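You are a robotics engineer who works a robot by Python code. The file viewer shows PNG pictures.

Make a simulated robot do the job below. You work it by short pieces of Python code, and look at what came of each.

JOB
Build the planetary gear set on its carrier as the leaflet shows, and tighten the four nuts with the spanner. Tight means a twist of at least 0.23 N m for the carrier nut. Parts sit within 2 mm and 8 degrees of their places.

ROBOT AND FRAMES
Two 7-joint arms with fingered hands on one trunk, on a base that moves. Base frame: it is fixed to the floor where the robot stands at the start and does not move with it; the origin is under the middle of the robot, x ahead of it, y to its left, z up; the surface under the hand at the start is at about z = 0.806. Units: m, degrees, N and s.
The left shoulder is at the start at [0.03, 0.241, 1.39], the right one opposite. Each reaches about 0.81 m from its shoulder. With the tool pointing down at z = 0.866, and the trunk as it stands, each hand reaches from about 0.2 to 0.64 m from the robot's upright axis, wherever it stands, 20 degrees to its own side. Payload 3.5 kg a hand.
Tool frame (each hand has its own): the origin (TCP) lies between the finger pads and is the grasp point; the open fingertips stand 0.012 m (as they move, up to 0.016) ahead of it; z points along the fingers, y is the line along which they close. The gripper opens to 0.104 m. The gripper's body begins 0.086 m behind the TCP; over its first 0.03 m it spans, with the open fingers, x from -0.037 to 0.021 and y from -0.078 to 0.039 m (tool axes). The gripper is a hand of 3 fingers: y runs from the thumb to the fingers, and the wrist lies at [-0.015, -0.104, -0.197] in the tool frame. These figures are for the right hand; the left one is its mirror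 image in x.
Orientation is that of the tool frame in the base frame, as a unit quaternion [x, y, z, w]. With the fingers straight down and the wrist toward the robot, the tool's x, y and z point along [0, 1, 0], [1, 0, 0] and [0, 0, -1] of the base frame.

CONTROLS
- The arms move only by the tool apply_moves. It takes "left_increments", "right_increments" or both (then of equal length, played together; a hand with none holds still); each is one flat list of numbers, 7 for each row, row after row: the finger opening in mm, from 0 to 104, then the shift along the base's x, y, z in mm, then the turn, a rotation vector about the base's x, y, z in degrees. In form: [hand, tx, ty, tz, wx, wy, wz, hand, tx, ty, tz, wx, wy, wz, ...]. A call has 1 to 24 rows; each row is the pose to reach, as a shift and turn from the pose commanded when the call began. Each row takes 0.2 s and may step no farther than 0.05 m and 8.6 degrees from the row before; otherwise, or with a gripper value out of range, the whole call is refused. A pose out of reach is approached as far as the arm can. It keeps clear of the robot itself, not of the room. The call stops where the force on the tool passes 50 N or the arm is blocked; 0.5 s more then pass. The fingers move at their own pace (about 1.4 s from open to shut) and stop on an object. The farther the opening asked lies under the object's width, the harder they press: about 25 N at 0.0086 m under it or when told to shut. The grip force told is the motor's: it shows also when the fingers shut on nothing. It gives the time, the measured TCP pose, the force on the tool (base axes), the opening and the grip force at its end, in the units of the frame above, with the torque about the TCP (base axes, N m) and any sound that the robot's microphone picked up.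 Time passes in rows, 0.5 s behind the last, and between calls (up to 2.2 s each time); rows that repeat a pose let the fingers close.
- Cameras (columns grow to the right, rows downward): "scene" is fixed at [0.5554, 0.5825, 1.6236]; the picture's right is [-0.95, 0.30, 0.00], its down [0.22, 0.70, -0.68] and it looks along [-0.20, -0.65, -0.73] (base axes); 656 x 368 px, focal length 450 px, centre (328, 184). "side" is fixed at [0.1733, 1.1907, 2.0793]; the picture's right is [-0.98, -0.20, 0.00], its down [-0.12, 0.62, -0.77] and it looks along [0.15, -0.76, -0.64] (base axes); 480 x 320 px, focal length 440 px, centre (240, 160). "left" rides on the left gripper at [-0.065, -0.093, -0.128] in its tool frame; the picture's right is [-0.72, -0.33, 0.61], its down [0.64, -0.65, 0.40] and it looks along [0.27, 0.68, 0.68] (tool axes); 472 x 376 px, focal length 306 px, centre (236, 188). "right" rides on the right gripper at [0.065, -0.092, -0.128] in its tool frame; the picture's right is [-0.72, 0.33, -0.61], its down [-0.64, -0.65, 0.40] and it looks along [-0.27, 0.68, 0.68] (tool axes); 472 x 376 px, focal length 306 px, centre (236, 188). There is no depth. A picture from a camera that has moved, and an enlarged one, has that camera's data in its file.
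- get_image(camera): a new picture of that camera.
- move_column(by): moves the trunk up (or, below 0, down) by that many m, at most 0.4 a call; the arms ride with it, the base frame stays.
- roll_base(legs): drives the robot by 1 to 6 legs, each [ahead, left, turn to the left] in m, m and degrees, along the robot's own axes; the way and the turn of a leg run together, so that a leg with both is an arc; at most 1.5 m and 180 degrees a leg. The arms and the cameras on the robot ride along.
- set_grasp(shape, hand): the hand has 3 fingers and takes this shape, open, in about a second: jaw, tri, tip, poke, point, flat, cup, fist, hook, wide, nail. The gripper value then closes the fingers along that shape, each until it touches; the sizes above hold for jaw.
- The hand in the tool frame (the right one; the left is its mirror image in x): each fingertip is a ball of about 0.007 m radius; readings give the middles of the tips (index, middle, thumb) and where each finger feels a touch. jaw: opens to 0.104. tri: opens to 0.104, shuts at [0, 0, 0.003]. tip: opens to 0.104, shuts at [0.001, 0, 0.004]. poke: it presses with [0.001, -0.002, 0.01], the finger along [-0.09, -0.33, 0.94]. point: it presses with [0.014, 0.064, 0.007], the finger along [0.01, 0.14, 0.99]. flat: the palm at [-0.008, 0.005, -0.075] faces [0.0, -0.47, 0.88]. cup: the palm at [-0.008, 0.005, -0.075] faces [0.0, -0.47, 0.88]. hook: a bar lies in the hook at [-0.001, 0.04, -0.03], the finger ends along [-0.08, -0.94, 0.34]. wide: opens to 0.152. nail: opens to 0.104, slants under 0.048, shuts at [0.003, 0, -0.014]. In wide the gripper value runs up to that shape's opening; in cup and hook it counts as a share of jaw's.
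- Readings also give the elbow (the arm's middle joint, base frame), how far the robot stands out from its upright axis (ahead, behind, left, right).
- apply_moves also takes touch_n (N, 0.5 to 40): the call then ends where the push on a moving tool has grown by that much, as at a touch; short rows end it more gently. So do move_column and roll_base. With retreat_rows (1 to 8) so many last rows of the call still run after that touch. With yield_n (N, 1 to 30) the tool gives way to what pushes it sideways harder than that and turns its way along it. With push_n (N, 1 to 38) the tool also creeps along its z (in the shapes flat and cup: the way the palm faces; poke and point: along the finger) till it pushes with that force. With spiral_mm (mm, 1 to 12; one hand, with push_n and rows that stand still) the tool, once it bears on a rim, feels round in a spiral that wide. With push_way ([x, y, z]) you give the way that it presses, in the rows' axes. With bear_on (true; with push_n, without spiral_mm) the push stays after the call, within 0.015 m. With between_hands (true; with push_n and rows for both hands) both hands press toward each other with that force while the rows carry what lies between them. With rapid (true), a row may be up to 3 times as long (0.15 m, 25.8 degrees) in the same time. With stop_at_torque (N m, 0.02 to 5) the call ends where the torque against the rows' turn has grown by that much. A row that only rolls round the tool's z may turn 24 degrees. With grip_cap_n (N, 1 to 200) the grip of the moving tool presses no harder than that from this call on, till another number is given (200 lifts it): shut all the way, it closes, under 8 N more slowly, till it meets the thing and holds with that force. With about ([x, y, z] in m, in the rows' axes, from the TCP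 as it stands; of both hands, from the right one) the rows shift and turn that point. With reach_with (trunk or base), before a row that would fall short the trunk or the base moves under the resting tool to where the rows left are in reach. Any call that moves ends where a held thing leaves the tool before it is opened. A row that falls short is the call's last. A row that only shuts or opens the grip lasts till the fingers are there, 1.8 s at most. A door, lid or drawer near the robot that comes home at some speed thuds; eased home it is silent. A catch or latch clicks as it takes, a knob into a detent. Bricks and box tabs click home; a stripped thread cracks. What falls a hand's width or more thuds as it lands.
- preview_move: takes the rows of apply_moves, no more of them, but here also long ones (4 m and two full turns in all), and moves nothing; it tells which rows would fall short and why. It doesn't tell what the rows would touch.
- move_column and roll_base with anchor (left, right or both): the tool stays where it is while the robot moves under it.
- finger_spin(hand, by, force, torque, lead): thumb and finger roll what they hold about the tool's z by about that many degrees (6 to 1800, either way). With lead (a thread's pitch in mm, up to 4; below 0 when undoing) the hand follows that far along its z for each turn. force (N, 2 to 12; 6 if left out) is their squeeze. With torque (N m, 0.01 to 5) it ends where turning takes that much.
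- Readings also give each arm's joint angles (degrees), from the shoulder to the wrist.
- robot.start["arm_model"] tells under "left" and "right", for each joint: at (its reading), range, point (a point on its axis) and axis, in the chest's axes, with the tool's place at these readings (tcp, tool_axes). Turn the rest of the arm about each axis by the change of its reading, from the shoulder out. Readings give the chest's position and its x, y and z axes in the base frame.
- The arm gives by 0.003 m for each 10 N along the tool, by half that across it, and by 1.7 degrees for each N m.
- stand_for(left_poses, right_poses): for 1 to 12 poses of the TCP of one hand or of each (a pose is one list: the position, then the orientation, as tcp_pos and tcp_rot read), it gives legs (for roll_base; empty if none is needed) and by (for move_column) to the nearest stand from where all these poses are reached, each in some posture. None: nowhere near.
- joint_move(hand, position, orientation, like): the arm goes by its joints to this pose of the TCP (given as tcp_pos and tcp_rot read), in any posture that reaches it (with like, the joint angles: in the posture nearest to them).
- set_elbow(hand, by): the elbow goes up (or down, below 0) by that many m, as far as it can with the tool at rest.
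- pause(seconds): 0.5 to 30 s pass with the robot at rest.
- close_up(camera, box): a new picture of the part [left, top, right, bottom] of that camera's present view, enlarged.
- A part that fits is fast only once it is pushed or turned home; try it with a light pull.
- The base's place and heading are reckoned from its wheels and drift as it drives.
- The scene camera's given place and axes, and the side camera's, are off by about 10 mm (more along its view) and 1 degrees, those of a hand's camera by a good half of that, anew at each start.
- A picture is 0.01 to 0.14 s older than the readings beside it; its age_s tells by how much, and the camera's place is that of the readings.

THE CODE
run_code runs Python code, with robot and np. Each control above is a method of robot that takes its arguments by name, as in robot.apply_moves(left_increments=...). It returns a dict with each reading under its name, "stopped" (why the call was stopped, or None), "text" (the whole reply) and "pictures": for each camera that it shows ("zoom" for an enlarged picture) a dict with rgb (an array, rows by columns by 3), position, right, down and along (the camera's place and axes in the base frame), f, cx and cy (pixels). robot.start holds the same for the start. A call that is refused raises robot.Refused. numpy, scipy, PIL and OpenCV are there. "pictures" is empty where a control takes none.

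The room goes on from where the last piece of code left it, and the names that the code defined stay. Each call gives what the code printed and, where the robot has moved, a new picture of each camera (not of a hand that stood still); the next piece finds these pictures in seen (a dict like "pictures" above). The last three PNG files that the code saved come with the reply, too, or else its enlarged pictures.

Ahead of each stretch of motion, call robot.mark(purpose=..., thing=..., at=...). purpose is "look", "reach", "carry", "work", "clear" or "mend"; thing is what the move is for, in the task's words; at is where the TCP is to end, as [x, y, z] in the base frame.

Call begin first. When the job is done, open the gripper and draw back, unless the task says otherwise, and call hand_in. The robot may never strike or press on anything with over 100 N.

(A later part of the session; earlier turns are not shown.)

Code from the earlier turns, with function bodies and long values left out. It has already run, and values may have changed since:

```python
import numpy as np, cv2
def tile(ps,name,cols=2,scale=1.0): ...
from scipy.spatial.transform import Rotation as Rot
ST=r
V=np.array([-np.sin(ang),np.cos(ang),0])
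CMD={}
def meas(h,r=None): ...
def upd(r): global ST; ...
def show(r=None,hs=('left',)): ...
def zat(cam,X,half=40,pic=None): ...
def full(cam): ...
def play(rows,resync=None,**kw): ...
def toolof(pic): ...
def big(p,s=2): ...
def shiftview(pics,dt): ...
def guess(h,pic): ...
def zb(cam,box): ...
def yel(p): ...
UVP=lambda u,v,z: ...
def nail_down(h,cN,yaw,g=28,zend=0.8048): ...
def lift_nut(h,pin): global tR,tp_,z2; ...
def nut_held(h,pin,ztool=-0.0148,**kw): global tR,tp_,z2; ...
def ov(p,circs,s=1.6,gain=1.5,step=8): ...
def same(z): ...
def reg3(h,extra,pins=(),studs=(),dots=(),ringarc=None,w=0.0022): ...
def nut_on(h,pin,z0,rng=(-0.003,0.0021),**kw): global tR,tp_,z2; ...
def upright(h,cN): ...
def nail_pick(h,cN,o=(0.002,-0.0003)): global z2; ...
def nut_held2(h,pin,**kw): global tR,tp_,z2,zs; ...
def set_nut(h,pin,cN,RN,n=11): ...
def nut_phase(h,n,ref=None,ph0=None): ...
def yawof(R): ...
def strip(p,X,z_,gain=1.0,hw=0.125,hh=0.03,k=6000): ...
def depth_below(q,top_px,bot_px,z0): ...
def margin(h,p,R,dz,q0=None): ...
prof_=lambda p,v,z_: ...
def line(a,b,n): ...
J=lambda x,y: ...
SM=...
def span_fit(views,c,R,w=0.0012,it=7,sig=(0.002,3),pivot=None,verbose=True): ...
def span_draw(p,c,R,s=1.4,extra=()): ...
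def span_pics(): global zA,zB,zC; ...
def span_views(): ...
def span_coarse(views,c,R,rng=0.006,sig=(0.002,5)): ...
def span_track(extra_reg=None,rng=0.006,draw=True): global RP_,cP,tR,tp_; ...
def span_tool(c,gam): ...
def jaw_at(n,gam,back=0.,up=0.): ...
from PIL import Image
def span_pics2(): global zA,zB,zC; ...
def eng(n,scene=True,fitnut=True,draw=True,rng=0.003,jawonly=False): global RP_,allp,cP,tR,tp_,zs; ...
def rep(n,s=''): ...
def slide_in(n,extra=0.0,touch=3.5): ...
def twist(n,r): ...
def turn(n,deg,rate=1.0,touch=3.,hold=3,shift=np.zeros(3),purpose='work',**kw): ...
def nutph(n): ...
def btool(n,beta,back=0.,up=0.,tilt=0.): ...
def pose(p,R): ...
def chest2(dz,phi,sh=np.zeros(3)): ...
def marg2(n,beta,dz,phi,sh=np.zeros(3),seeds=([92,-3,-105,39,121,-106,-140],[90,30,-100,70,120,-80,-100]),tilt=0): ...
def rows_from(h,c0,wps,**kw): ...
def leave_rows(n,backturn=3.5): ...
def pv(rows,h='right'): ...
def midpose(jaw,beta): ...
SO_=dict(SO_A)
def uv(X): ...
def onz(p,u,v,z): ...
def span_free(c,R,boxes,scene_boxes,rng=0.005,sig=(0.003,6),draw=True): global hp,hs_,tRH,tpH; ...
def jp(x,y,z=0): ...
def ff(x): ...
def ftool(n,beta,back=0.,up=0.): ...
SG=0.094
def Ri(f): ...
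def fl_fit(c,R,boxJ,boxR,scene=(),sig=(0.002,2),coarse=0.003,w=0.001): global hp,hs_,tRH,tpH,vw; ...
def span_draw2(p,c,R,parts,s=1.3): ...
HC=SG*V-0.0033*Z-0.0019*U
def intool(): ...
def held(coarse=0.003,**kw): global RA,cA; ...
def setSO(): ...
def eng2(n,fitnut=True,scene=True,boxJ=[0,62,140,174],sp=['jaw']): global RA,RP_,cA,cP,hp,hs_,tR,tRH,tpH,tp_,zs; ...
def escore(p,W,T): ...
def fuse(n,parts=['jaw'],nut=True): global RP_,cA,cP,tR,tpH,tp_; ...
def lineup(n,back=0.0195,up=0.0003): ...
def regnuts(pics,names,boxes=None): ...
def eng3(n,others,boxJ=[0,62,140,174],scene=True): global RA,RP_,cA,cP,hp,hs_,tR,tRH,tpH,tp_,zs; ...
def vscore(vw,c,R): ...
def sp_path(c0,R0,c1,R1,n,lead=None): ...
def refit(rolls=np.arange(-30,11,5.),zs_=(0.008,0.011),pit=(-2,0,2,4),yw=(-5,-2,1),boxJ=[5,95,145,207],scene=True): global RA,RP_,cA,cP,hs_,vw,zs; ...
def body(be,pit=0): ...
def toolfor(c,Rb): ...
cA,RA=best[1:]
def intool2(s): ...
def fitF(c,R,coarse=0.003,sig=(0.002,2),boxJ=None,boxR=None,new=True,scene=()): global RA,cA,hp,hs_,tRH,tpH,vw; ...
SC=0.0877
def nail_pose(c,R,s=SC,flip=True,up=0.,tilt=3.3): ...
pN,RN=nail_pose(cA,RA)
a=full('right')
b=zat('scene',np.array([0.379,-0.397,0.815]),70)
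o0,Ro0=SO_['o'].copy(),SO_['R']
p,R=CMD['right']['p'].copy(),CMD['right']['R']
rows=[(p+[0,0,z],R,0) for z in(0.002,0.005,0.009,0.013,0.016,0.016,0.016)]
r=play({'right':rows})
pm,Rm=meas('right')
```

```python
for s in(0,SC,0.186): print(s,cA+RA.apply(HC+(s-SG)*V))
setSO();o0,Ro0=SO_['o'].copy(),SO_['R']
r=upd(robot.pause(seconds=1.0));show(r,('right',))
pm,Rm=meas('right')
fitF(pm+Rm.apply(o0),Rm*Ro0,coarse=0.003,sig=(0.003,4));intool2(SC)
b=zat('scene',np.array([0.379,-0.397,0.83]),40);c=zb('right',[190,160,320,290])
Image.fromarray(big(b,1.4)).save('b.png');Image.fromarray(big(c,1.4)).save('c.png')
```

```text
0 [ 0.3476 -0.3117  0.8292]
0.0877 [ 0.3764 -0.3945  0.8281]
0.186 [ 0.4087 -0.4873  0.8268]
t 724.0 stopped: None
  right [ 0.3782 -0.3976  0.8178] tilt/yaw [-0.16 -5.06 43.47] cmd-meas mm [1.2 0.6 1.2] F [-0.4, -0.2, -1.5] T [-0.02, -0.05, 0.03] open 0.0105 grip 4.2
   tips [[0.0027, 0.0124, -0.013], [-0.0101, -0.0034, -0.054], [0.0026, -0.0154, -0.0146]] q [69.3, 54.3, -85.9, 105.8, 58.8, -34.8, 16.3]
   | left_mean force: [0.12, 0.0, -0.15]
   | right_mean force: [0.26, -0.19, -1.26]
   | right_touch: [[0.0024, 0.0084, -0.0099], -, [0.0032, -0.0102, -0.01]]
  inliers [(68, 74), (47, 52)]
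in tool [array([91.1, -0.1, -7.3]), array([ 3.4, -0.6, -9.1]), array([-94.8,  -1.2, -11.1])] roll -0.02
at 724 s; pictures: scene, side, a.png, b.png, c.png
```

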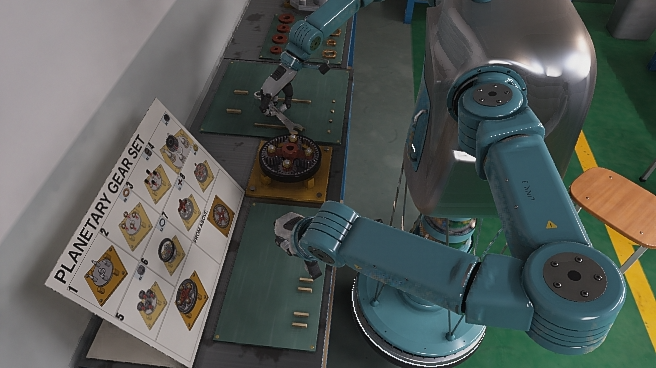

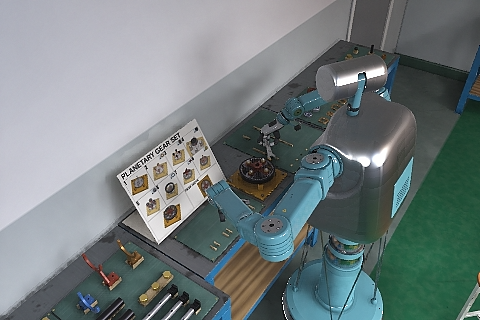

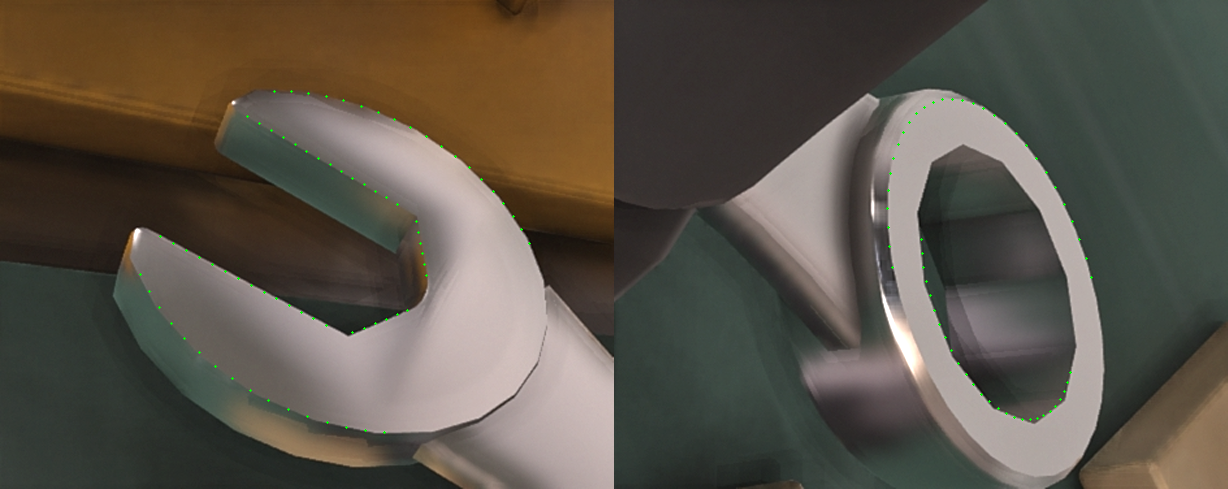

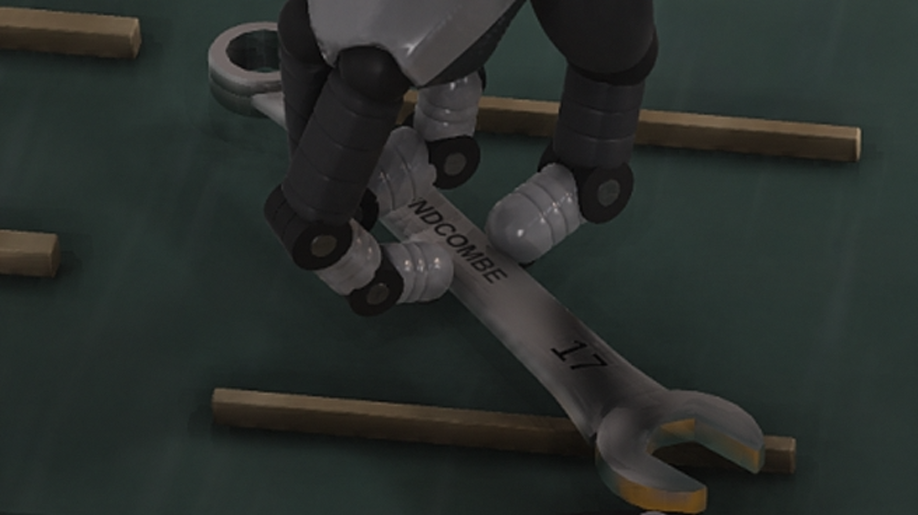

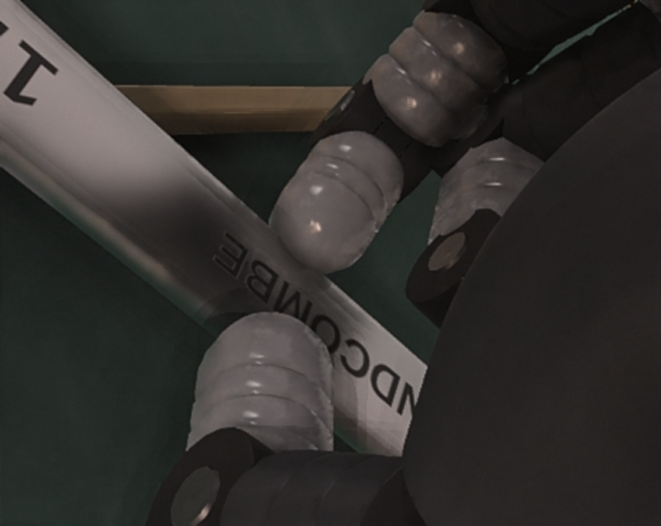

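```python
setSO();o0,Ro0=SO_['o'].copy(),SO_['R']
p,R=CMD['right']['p'].copy(),CMD['right']['R']
robot.mark(purpose='carry',thing='spanner',at=[float(x) for x in p])
r=play({'right':[(p,R,0)]*4},grip_cap_n=10);show(r,('right',))
pm,Rm=meas('right')
fitF(pm+Rm.apply(o0),Rm*Ro0,coarse=0.003,sig=(0.003,4));intool2(SC)
c=zb('right',[190,160,320,290]);Image.fromarray(big(c,1.4)).save('c.png')
```

```text
t 724.9 stopped: None
  right [ 0.3783 -0.3976  0.8178] tilt/yaw [-0.16 -5.06 43.47] cmd-meas mm [1.1 0.6 1.2] F [-0.2, -0.1, -1.8] T [0.01, -0.01, 0.01] open 0.0109 grip 5.5
   tips [[0.0031, 0.0123, -0.0144], [-0.0101, -0.0034, -0.054], [0.0014, -0.0147, -0.0136]] q [69.3, 54.3, -85.9, 105.8, 58.8, -34.8, 16.3]
   | left_mean force: [-0.08, -0.01, -0.12]
   | right_mean force: [0.35, 0.08, -1.42]
   | right_touch: [[0.0021, 0.0065, -0.0112], -, [-0.0011, -0.0113, -0.0072]]
   | right joints allow a turn about the tool's z of: [160.0, -10.0]
  inliers [(64, 74), (45, 50)]
in tool [array([91.2, -0.4, -7.2]), array([ 3.5, -1. , -9.2]), array([-94.8,  -1.6, -11.5])] roll 2.1
at 725 s; pictures: scene, side, a.png, c.png
```

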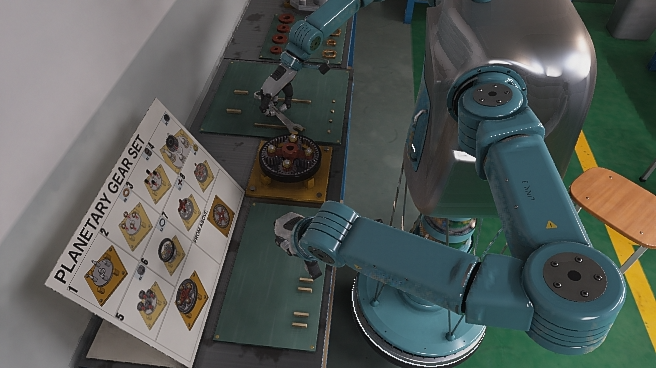

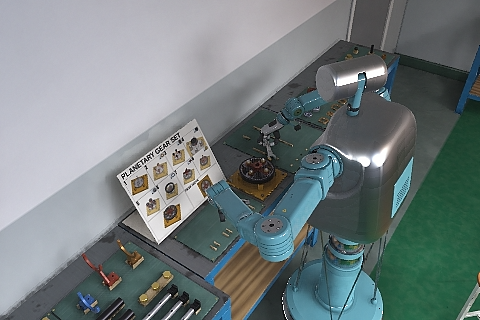

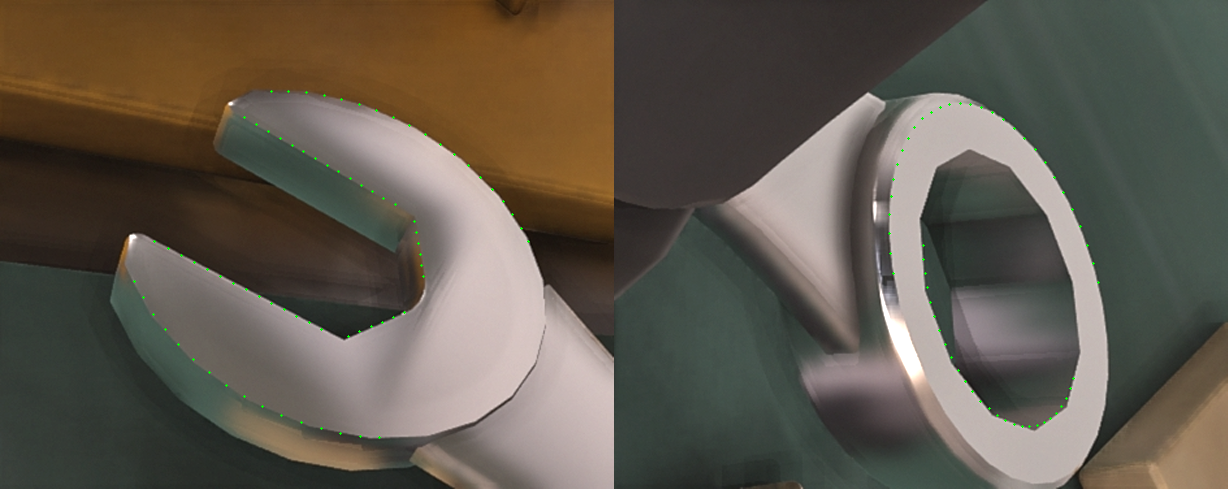

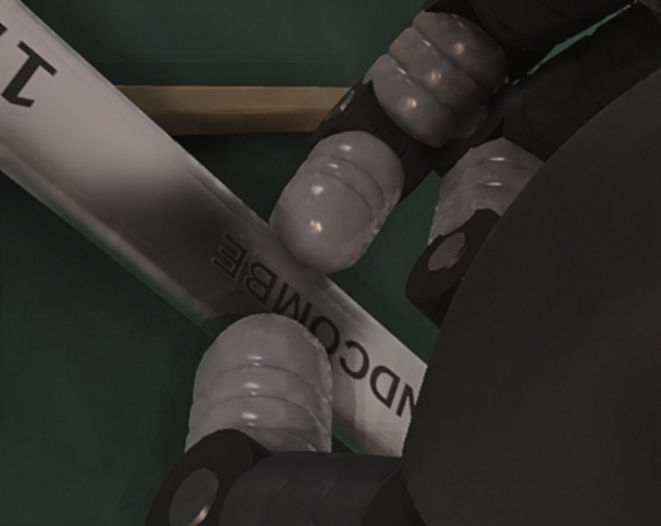

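```python
setSO();o0,Ro0=SO_['o'].copy(),SO_['R']
r=upd(robot.pause(seconds=1.5));show(r,('right',))
pm,Rm=meas('right')
fitF(pm+Rm.apply(o0),Rm*Ro0,coarse=0.003,sig=(0.003,4));intool2(SC)
c=zb('right',[190,160,320,290]);Image.fromarray(big(c,1.4)).save('c.png')
b=zat('scene',np.array([0.377,-0.395,0.83]),20);Image.fromarray(big(b,1.4)).save('b.png')
```

```text
t 726.4 stopped: None
  right [ 0.3782 -0.3976  0.8178] tilt/yaw [-0.16 -5.05 43.54] cmd-meas mm [1.2 0.6 1.2] F [0.3, 0.0, -1.1] T [-0.04, -0.03, -0.01] open 0.0091 grip 9.9
   tips [[0.0034, 0.0102, -0.0142], [-0.0087, -0.0023, -0.0585], [0.0014, -0.0147, -0.0136]] q [69.3, 54.4, -85.9, 105.8, 58.8, -34.8, 16.3]
   | left_mean force: [-0.26, -0.21, -0.15]
   | right_mean force: [-0.11, -0.04, -1.02]
   | right_touch: [[0.0028, 0.005, -0.0119], -, [0.0021, -0.0112, -0.0059]]
  inliers [(12, 20), (15, 29)]
in tool [array([90.6,  0.4, -8.4]), array([  3. ,  -1.1, -10.6]), array([-95.3,  -2.8, -13.1])] roll 2.46
at 726 s; pictures: scene, side, a.png, c.png, b.png
```

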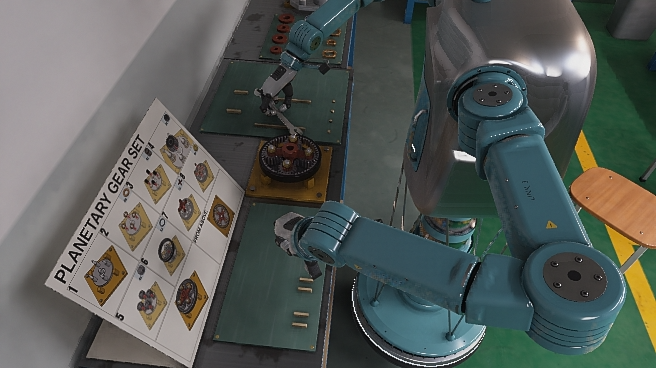

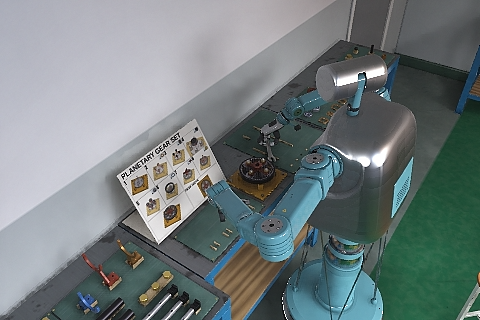

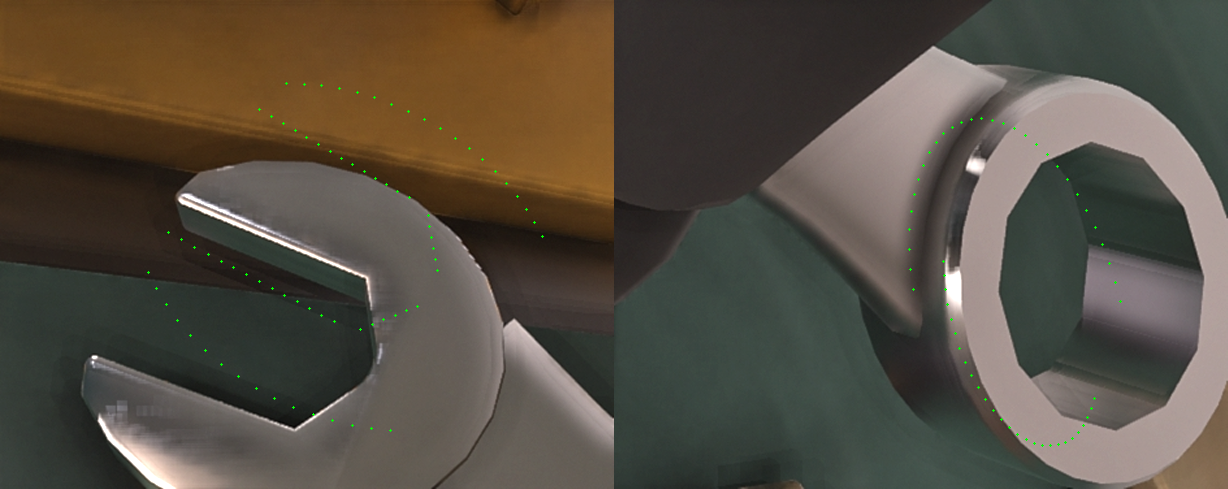

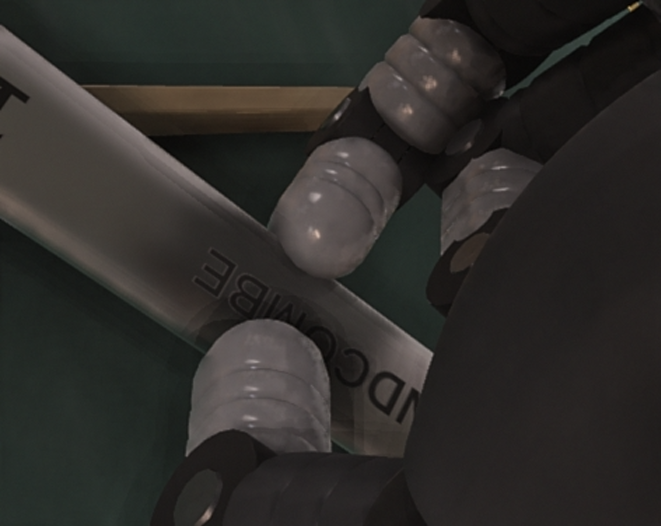

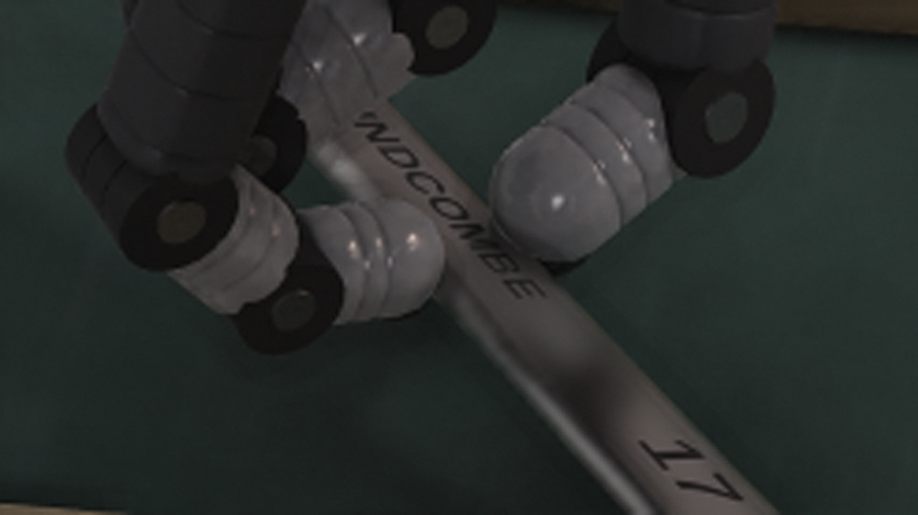

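```python
pm,Rm=meas('right')
c0,R0=pm+Rm.apply(o0),Rm*Ro0
Xg=c0+R0.apply(HC+(SC-SG)*V)
best=[]
BJ2=[20,80,150,184];BR2=[320,296,405,364]
hp=full('right');hs_=[hp,zb('right',BJ2),zb('right',BR2)]
for e in hs_[1:]:
    for k in('position','right','down','along'): e[k]=hp[k]
shiftview(hs_,guess('right',hp)-toolof(hp)[0]);tpH,tRH=toolof(hp)
vw=[(hs_[1],['jawF','headF']),(hs_[2],['ringF'])]
for ro in(10,15,20,25,30):
    for sg in(1,-1):
        Q=Rot.from_rotvec(R0.apply(V)*np.radians(ro*sg));R1=Q*R0;c1=Xg+Q.apply(c0-Xg)
        c,R=span_coarse(vw,c1,R1,rng=0.007,sig=(0.002,0.7));print(ro*sg,end=' ')
        cA,RA=span_fit(vw,c,R,w=0.001,sig=(0.003,5));intool2(SC);best.append((ro*sg,cA,RA))
```

```text
10   inliers [(55, 68), (15, 24)]
in tool [array([90.2, -3.3,  2.1]), array([ 3.1, -3.9, -8.3]), array([-94.5,  -4.5, -20. ])] roll 21.37
-10   inliers [(14, 20), (21, 30)]
in tool [array([90.5, -4.8, -5.3]), array([ 2.9, -5.6, -9.4]), array([-95.3,  -6.6, -14. ])] roll -7.84
15   inliers [(45, 70), (21, 30)]
in tool [array([90.3, -3. ,  2.6]), array([ 3.1, -2.4, -6.2]), array([-94.7,  -1.7, -16.1])] roll 21.33
-15   inliers [(13, 26), (15, 29)]
in tool [array([ 86.7,  -0.2, -10.9]), array([ -0.9,  -2.5, -10.5]), array([-99.2,  -4.9, -10. ])] roll -12.38
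20   inliers [(50, 56), (17, 30)]
in tool [array([89.7, -3.8,  1.8]), array([ 2.5, -0.8, -7.1]), array([-95.2,   2.5, -17.1])] roll 25.09
-20   inliers [(15, 29), (16, 29)]
in tool [array([ 84.8,   0.9, -10.3]), array([-2.9, -1.6, -9.3]), array([-101.2,   -4.3,   -8.1])] roll -15.82
25   inliers [(54, 61), (22, 29)]
in tool [array([90.3, -4.4, -0.3]), array([ 3. , -1.2, -8.4]), array([-94.8,   2.4, -17.4])] roll 24.92
-25   inliers [(15, 25), (15, 27)]
in tool [array([ 83.9,  -0.1, -10.8]), array([ -3.8,  -0.5, -10. ]), array([-102.1,   -1. ,   -9.2])] roll -21.26
30   inliers [(55, 62), (21, 28)]
in tool [array([90.3, -4.3, -0.2]), array([ 3. , -1.2, -8.3]), array([-94.8,   2.4, -17.4])] roll 24.92
-30   inliers [(18, 34), (13, 23)]
in tool [array([95.1,  5. , -0.4]), array([ 7.9,  1.8, -9.1]), array([-89.9,  -1.7, -18.8])] roll -24.95
at 726 s; pictures: 1376_zoom.png, 1377_zoom.png
```

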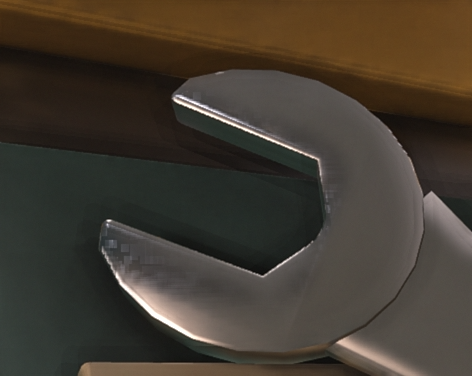

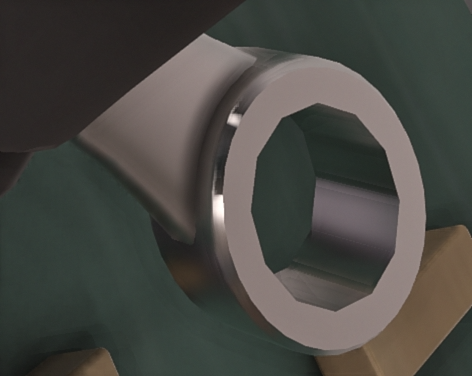

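```python
_,cA,RA=best[-2];intool2(SC)
zs=zat('scene',cA+RA.apply(0.02*V),26);zr=zat('scene',cA+RA.apply(HC+(0.186-SG)*V),18)
tile([span_draw2(z,cA,RA,pp,1.3) for z,pp in vw+[(zs,['jawF','headF']),(zr,['ringF'])]],'a.png',cols=2)
for k in('jawF','headF'):
    P=np.array([a for a,b in SM[k]]);W=cA+RA.apply(P-[0,0,0.0066]);i=W[:,2].argmin();print(k,W[i],uv(W[i]))
print(cA,[cA+RA.apply(HC+(s-SG)*V) for s in(0,0.03,SC,0.186)])
```

```text
in tool [array([90.3, -4.3, -0.2]), array([ 3. , -1.2, -8.3]), array([-94.8,   2.4, -17.4])] roll 24.92
jawF [ 0.3318 -0.3096  0.8116] [ 0.4217 -0.1097  0.8116]
headF [ 0.3298 -0.3209  0.8088] [ 0.4244 -0.1208  0.8088]
[ 0.3411 -0.3149  0.8236] [array([ 0.3442, -0.3139,  0.8217]), array([ 0.3551, -0.3418,  0.8236]), array([ 0.376 , -0.3954,  0.8271]), array([ 0.4116, -0.4869,  0.8332])]
at 726 s; pictures: a.png
```

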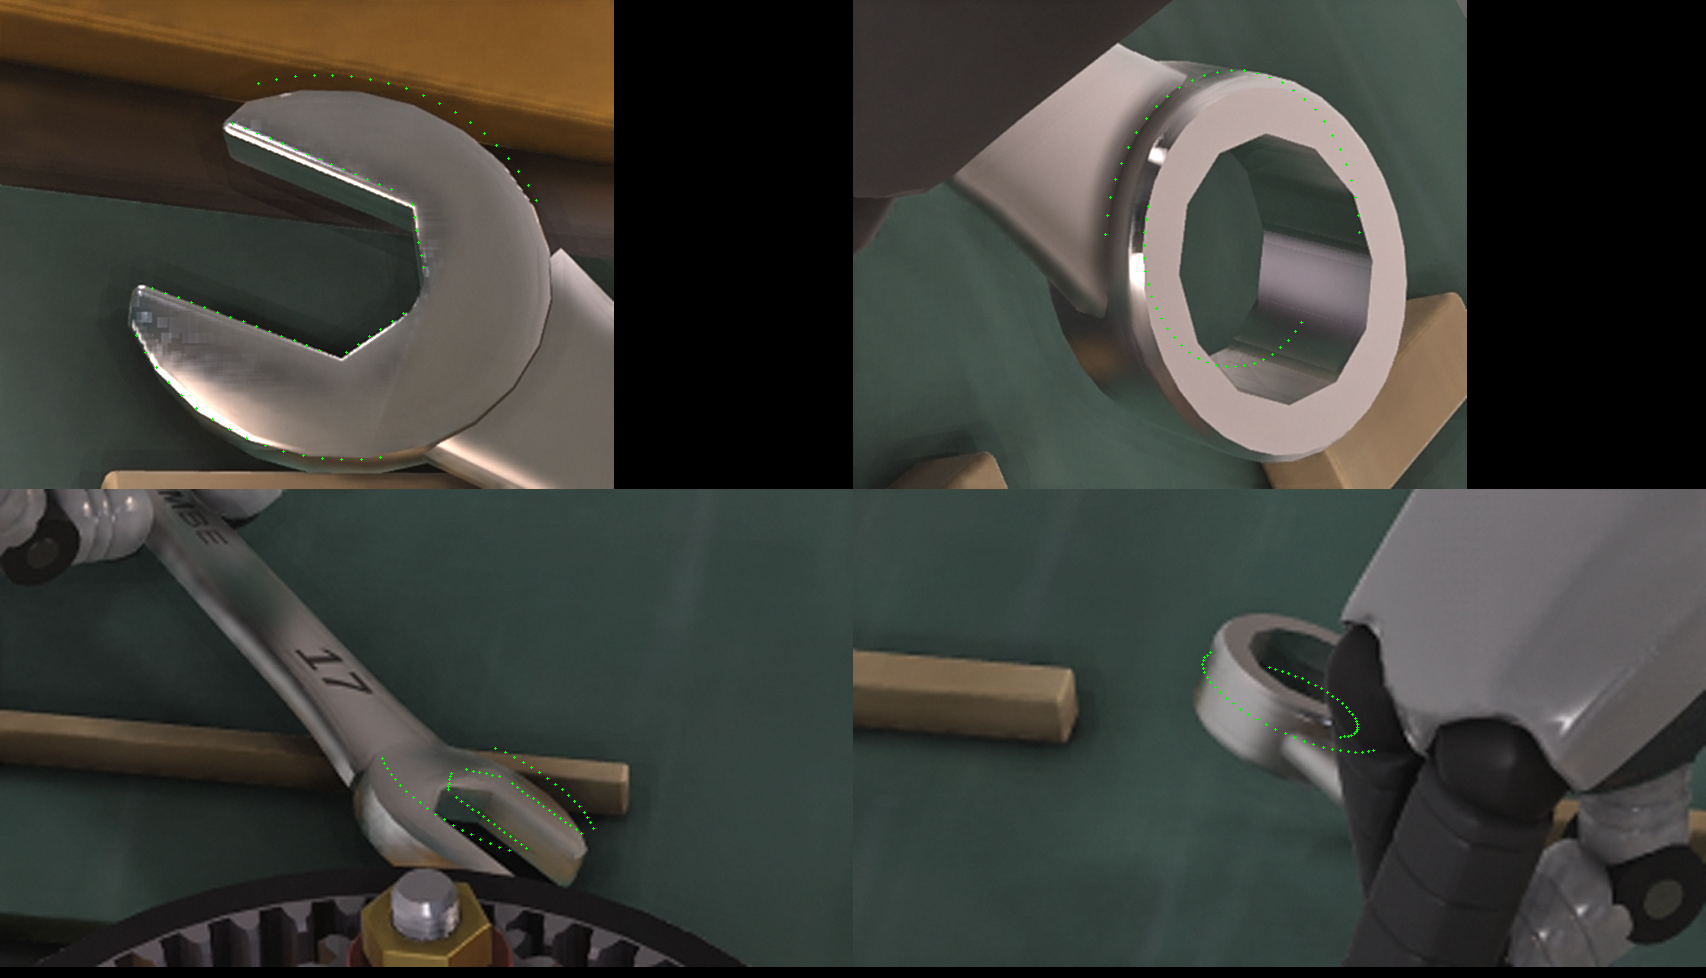

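```python
pl,Rl=meas('left');tl=np.array(ST['left_fingertips']);print(tl,ST['left_opening'])
ims=[]
for i in(0,2):
    X=pl+Rl.apply(tl[i]);ims.append(big(zat('left',X,40),1.3))
X=pl+Rl.apply((tl[0]+tl[2])/2);ims.append(big(zat('scene',X,30),1.3))
ims.append(big(zat('side',np.array([0.376,-0.395,0.83]),30),1.3))
ims=[np.clip(i.astype(float)*1.6,0,255).astype(np.uint8) for i in ims]
tile(ims,'a.png',cols=2)
```

```text
[[-0.001   0.031  -0.0134]
 [ 0.0087 -0.0032 -0.0468]
 [-0.0001 -0.0318 -0.0123]] 0.0499
at 726 s; pictures: a.png
```

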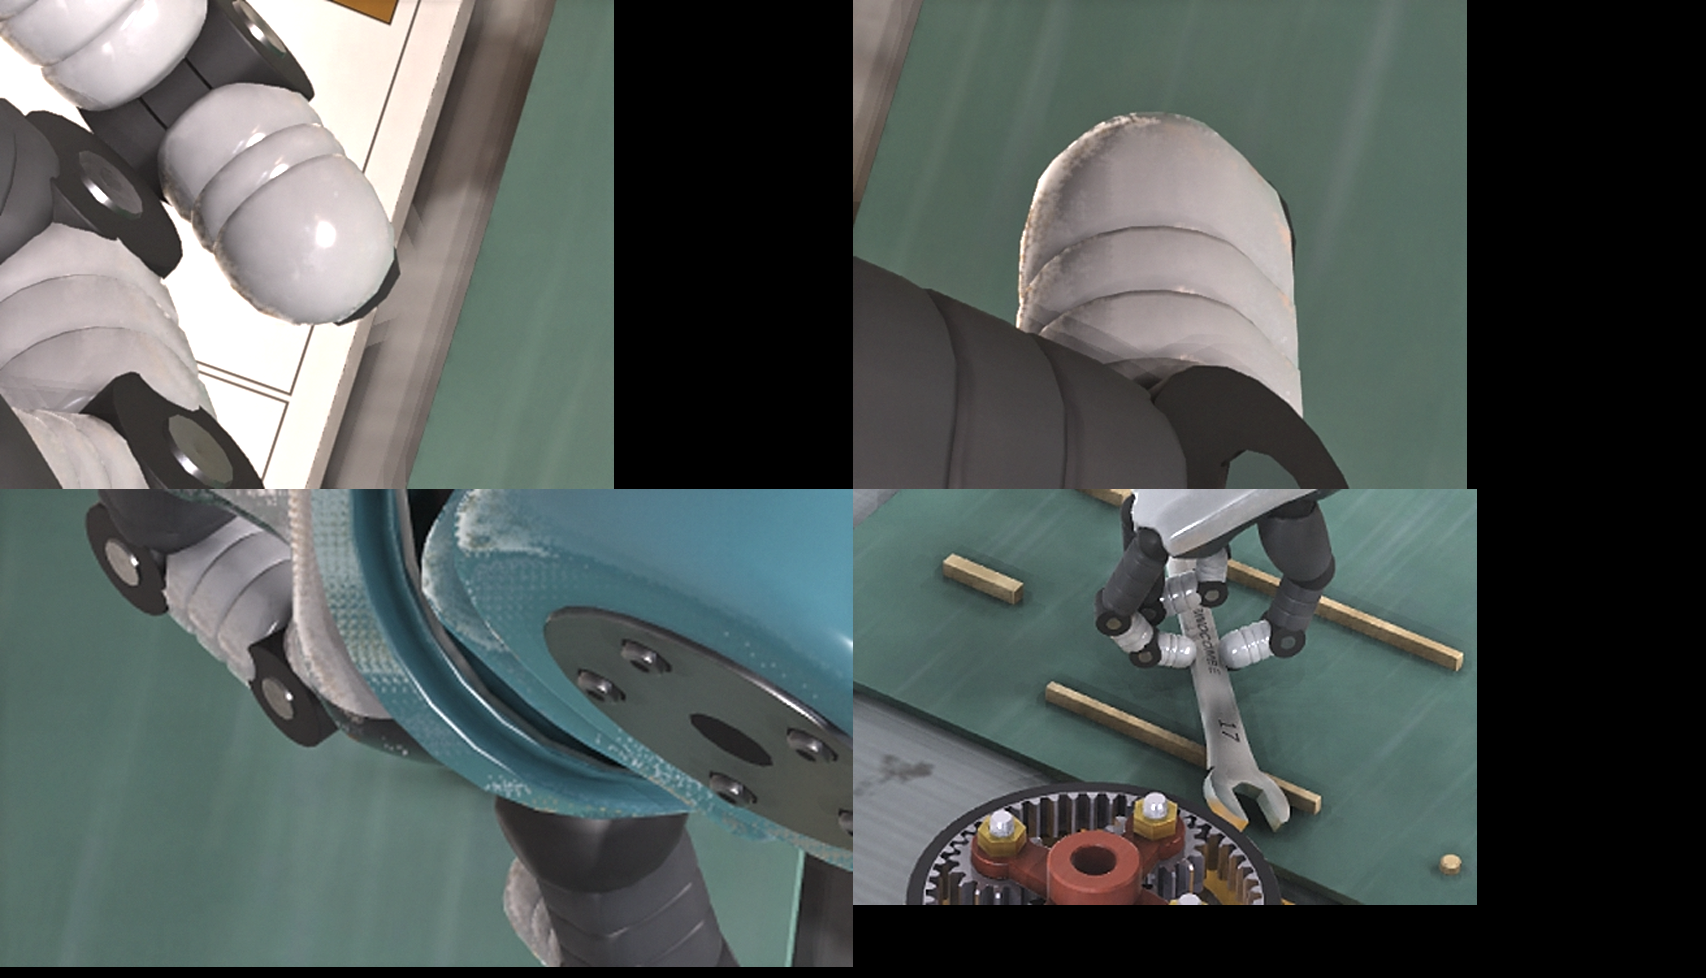

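```python
p,R=CMD['right']['p'].copy(),CMD['right']['R']
robot.mark(purpose='mend',thing='spanner (rolled in the fingers)',at=[float(x) for x in p-[0,0,0.0113]])
rows=[(p-[0,0,z],R,g) for z,g in((0.002,0),(0.005,0),(0.008,0),(0.0103,0),(0.0113,0),(0.0113,22),(0.0113,22),(0.0113,22))]
r=play({'right':rows},grip_cap_n=4);show(r,('right',))
pm,Rm=meas('right')
fitF(pm+Rm.apply(o0+[0,0,0.001]),Rm*Ro0,coarse=0.006,sig=(0.003,4));intool2(SC)
```

```text
t 728.9 stopped: None
  right [ 0.3794 -0.3974  0.8078] tilt/yaw [-0.16 -5.06 43.47] cmd-meas mm [-0.   0.4 -0.1] F [0.4, 0.9, 0.9] T [0.0, 0.01, 0.01] open 0.0218 grip 0.0
   tips [[0.0022, 0.0186, -0.013], [-0.009, -0.0041, -0.0461], [0.0016, -0.019, -0.0155]] q [68.1, 53.6, -86.1, 104.3, 58.0, -33.6, 16.0]
   | left_mean force: [0.19, 0.09, -0.23]
   | right_mean force: [-0.3, 0.44, -0.27]
   | right joints allow a turn about the tool's z of: [160.0, -10.0]
  inliers [(72, 74), (45, 48)]
in tool [array([91.4, -3.6, -8.2]), array([ 3.8, -0.2, -7.8]), array([-94.5,   3.6,  -7.3])] roll -3.29
at 729 s; pictures: scene, right, side, a.png
```

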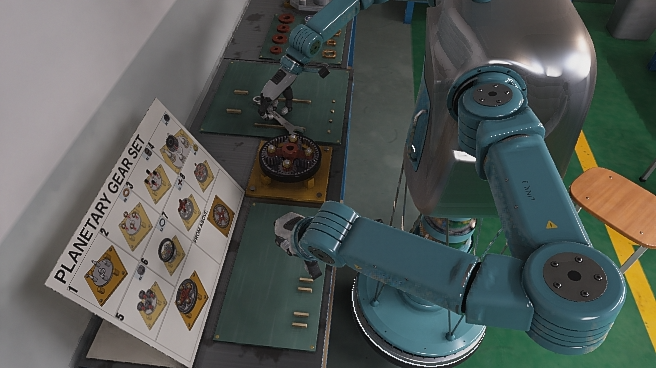

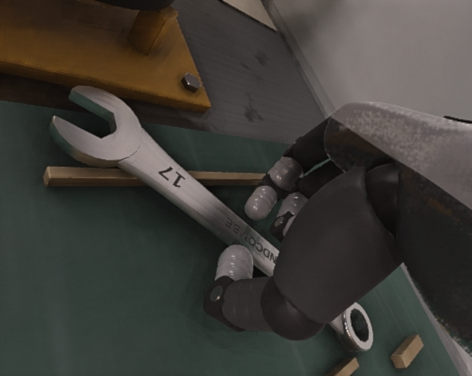

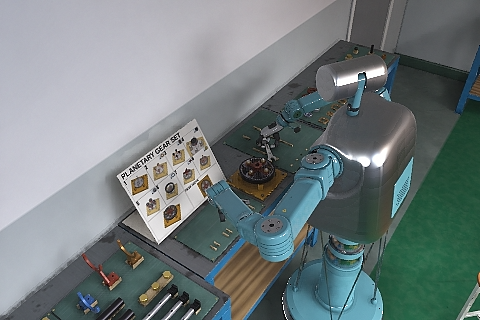

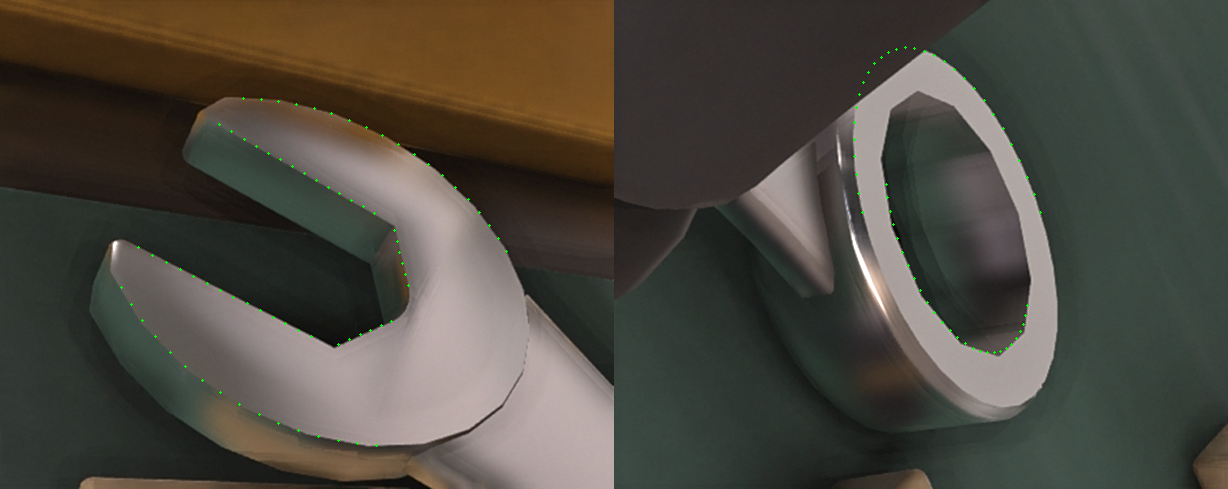

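```python
p,R=CMD['right']['p'].copy(),CMD['right']['R']
c0,R0=cA.copy(),RA
R1=R*Rot.from_euler('z',-2.2,degrees=True);p1=p+R.apply([0.001,0.0004,0])+[0,0,0.0002]
robot.mark(purpose='reach',thing='spanner',at=[float(x) for x in p1])
r=play({'right':[(p1,R1,22),(p1,R1,0),(p1,R1,0),(p1,R1,0),(p1,R1,0),(p1,R1,0)]},grip_cap_n=6);show(r,('right',))
fitF(c0,R0,coarse=0.004,sig=(0.003,4));intool2(SC)
c=zb('right',[190,160,320,290]);Image.fromarray(big(c,1.4)).save('c.png')
```

```text
t 730.9 stopped: None
  right [ 0.3792 -0.3961  0.8087] tilt/yaw [-0.55 -5.34 45.72] cmd-meas mm [ 0.2  0.2 -0.7] F [-0.9, -1.1, 2.3] T [0.0, 0.02, 0.03] open 0.0115 grip 6.4
   tips [[0.0032, 0.0128, -0.0129], [-0.0082, -0.0042, -0.0554], [0.0038, -0.0159, -0.0154]] q [68.9, 53.6, -86.9, 103.9, 61.1, -32.6, 11.8]
   | left_mean force: [-0.09, 0.0, -0.07]
   | right_mean force: [-0.47, -0.37, 1.28]
   | right_touch: [[-0.001, 0.0075, -0.0076], -, [-0.0007, -0.0099, -0.0074]]
   | right joints allow a turn about the tool's z of: [160.0, 0.0]
  inliers [(70, 74), (50, 56)]
in tool [array([90.5,  1.7, -6.9]), array([ 2.9, -0.5, -6.6]), array([-95.4,  -2.9,  -6.3])] roll -3.37
at 731 s; pictures: scene, right, side, a.png, c.png
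```

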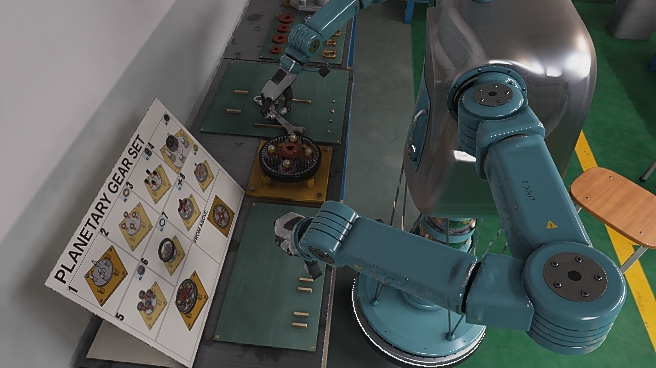

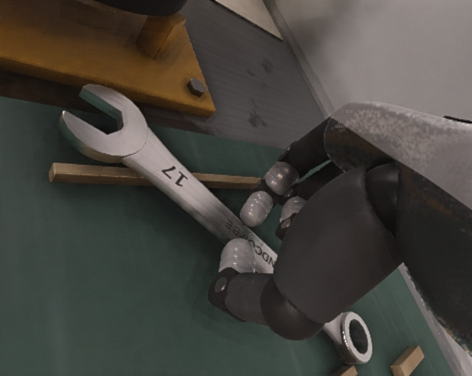

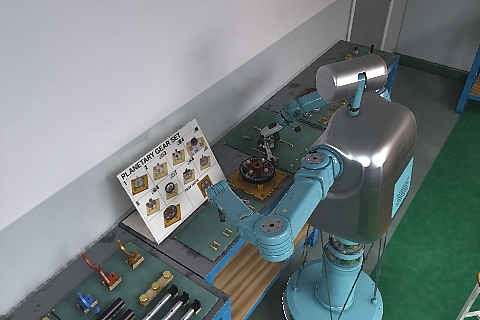

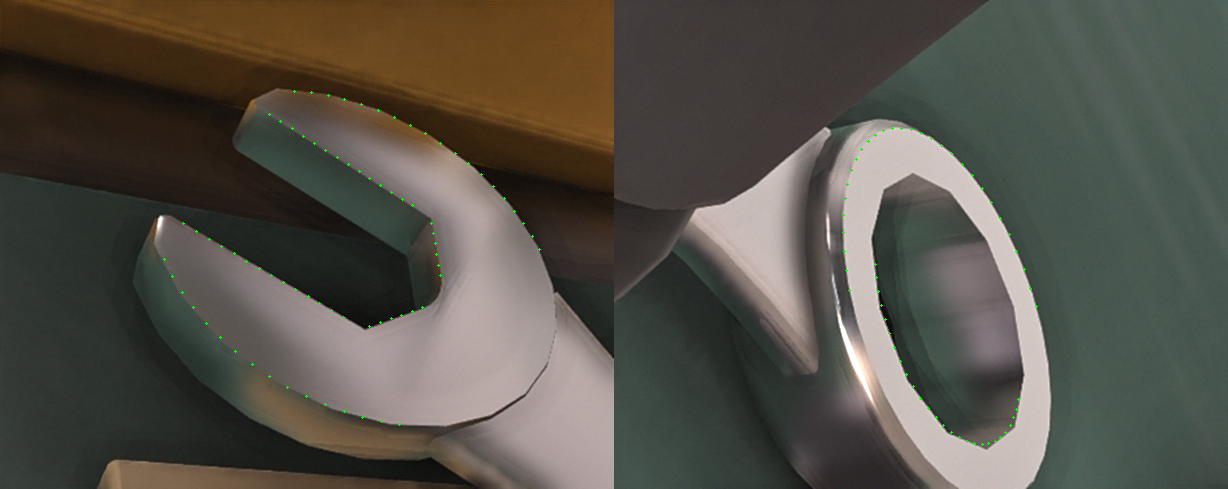

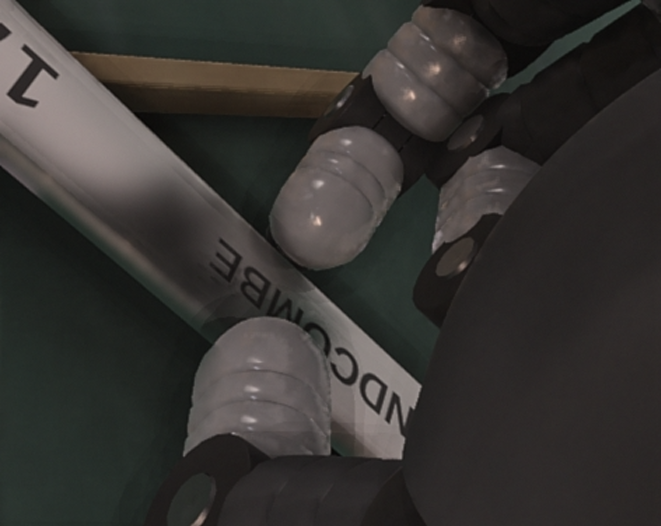

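```python
setSO();o0,Ro0=SO_['o'].copy(),SO_['R']
p,R=CMD['right']['p'].copy(),CMD['right']['R']
robot.mark(purpose='carry',thing='spanner',at=[float(x) for x in p+[0,0,0.012]])
rows=[(p+[0,0,z],R,0) for z in(0.0,0.0,0.001,0.003,0.006,0.009,0.012,0.012,0.012,0.012)]
r=play({'right':rows},grip_cap_n=10);show(r,('right',))
pm,Rm=meas('right')
fitF(pm+Rm.apply(o0),Rm*Ro0,coarse=0.005,sig=(0.003,4));intool2(SC)
c=zb('right',[190,160,320,290]);Image.fromarray(big(c,1.4)).save('c.png')
```

```text
t 733.0 stopped: None
  right [ 0.3789 -0.3971  0.8199] tilt/yaw [-0.55 -5.34 45.72] cmd-meas mm [0.5 1.2 0.1] F [0.4, 1.2, -2.3] T [-0.04, 0.0, -0.01] open 0.0104 grip 9.8
   tips [[0.0035, 0.0121, -0.0127], [-0.0093, -0.0026, -0.0597], [0.0033, -0.0158, -0.0143]] q [69.8, 54.4, -86.3, 105.4, 61.7, -34.0, 12.2]
   | left_mean force: [0.14, 0.13, 0.27]
   | right_mean force: [-0.15, 0.44, -1.03]
   | right_touch: [[-0.0008, 0.0072, -0.0077], -, [-0.0006, -0.0105, -0.0057]]
   | right joints allow a turn about the tool's z of: [160.0, -170.0]
  inliers [(14, 22), (14, 25)]
in tool [array([86.7,  4.1,  1.4]), array([-1. ,  3.8,  0.5]), array([-99.3,   3.5,  -0.6])] roll 1.81
at 733 s; pictures: scene, right, side, a.png, c.png
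```

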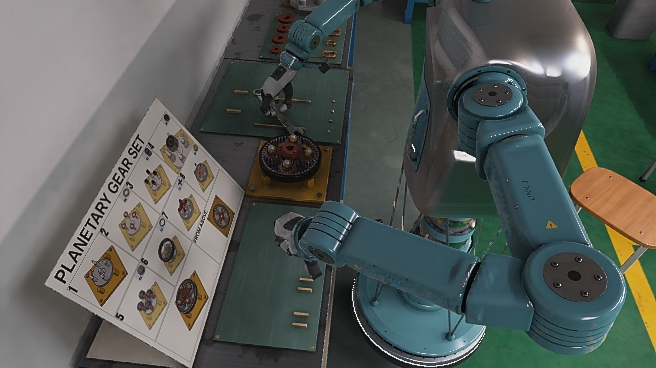

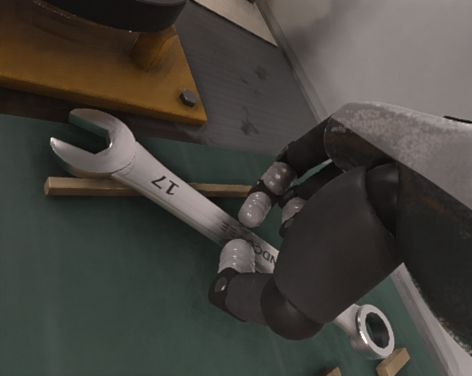

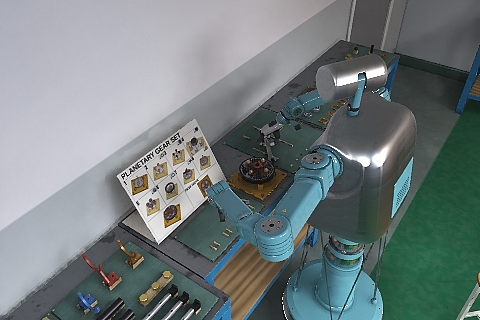

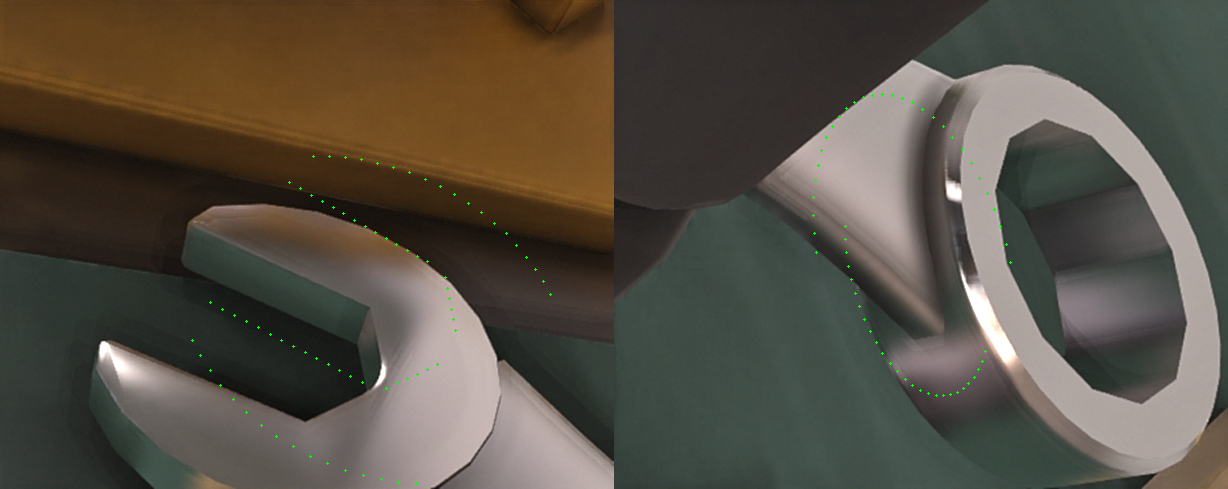

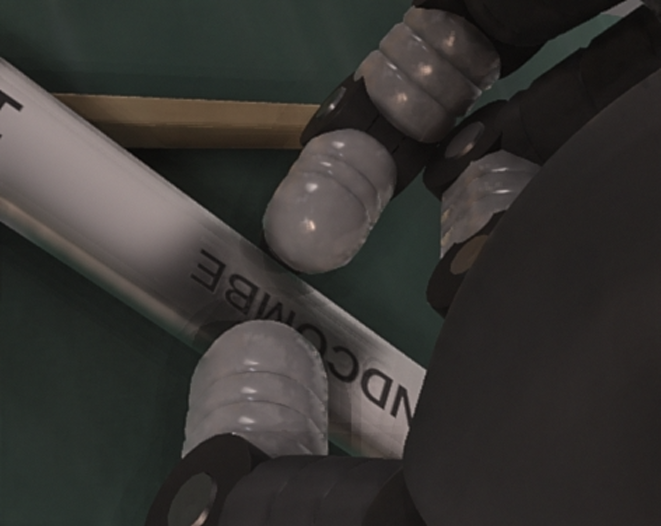

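```python
p,R=CMD['right']['p'].copy(),CMD['right']['R']
robot.mark(purpose='mend',thing='spanner (tipped in the fingers)',at=[float(x) for x in p-[0,0,0.0146]])
rows=[(p-[0,0,z],R,0) for z in(0.002,0.005,0.008,0.0105,0.0122,0.0135,0.0146,0.0146,0.0146,0.0146,0.0146)]
r=play({'right':rows},grip_cap_n=4.5);show(r,('right',))
fitF(c0,R0,coarse=0.005,sig=(0.003,4));intool2(SC)
c=zb('right',[190,160,320,290]);Image.fromarray(big(c,1.4)).save('c.png')
```

```text
t 735.3 stopped: None
  right [ 0.381  -0.3955  0.8088] tilt/yaw [-0.53 -5.45 45.72] cmd-meas mm [-1.6 -0.4 -3.4] F [-0.6, 0.0, 4.8] T [0.01, 0.0, 0.0] open 0.012 grip 4.7
   tips [[0.0027, 0.0135, -0.0123], [-0.0097, -0.0036, -0.0566], [0.0033, -0.0148, -0.0147]] q [70.1, 53.6, -88.6, 103.7, 60.9, -31.6, 12.7]
   | left_mean force: [0.23, -0.12, 0.06]
   | right_mean force: [-0.21, -0.07, 4.72]
   | right_touch: [[-0.0004, 0.0085, -0.008], -, [-0.0013, -0.01, -0.007]]
   | right joints allow a turn about the tool's z of: [160.0, 0.0]
  inliers [(69, 73), (49, 55)]
in tool [array([90.7,  2.5, -7.2]), array([ 3. , -0.2, -6.9]), array([-95.2,  -3.3,  -6.7])] roll -3.77
at 735 s; pictures: scene, right, side, a.png, c.png
```

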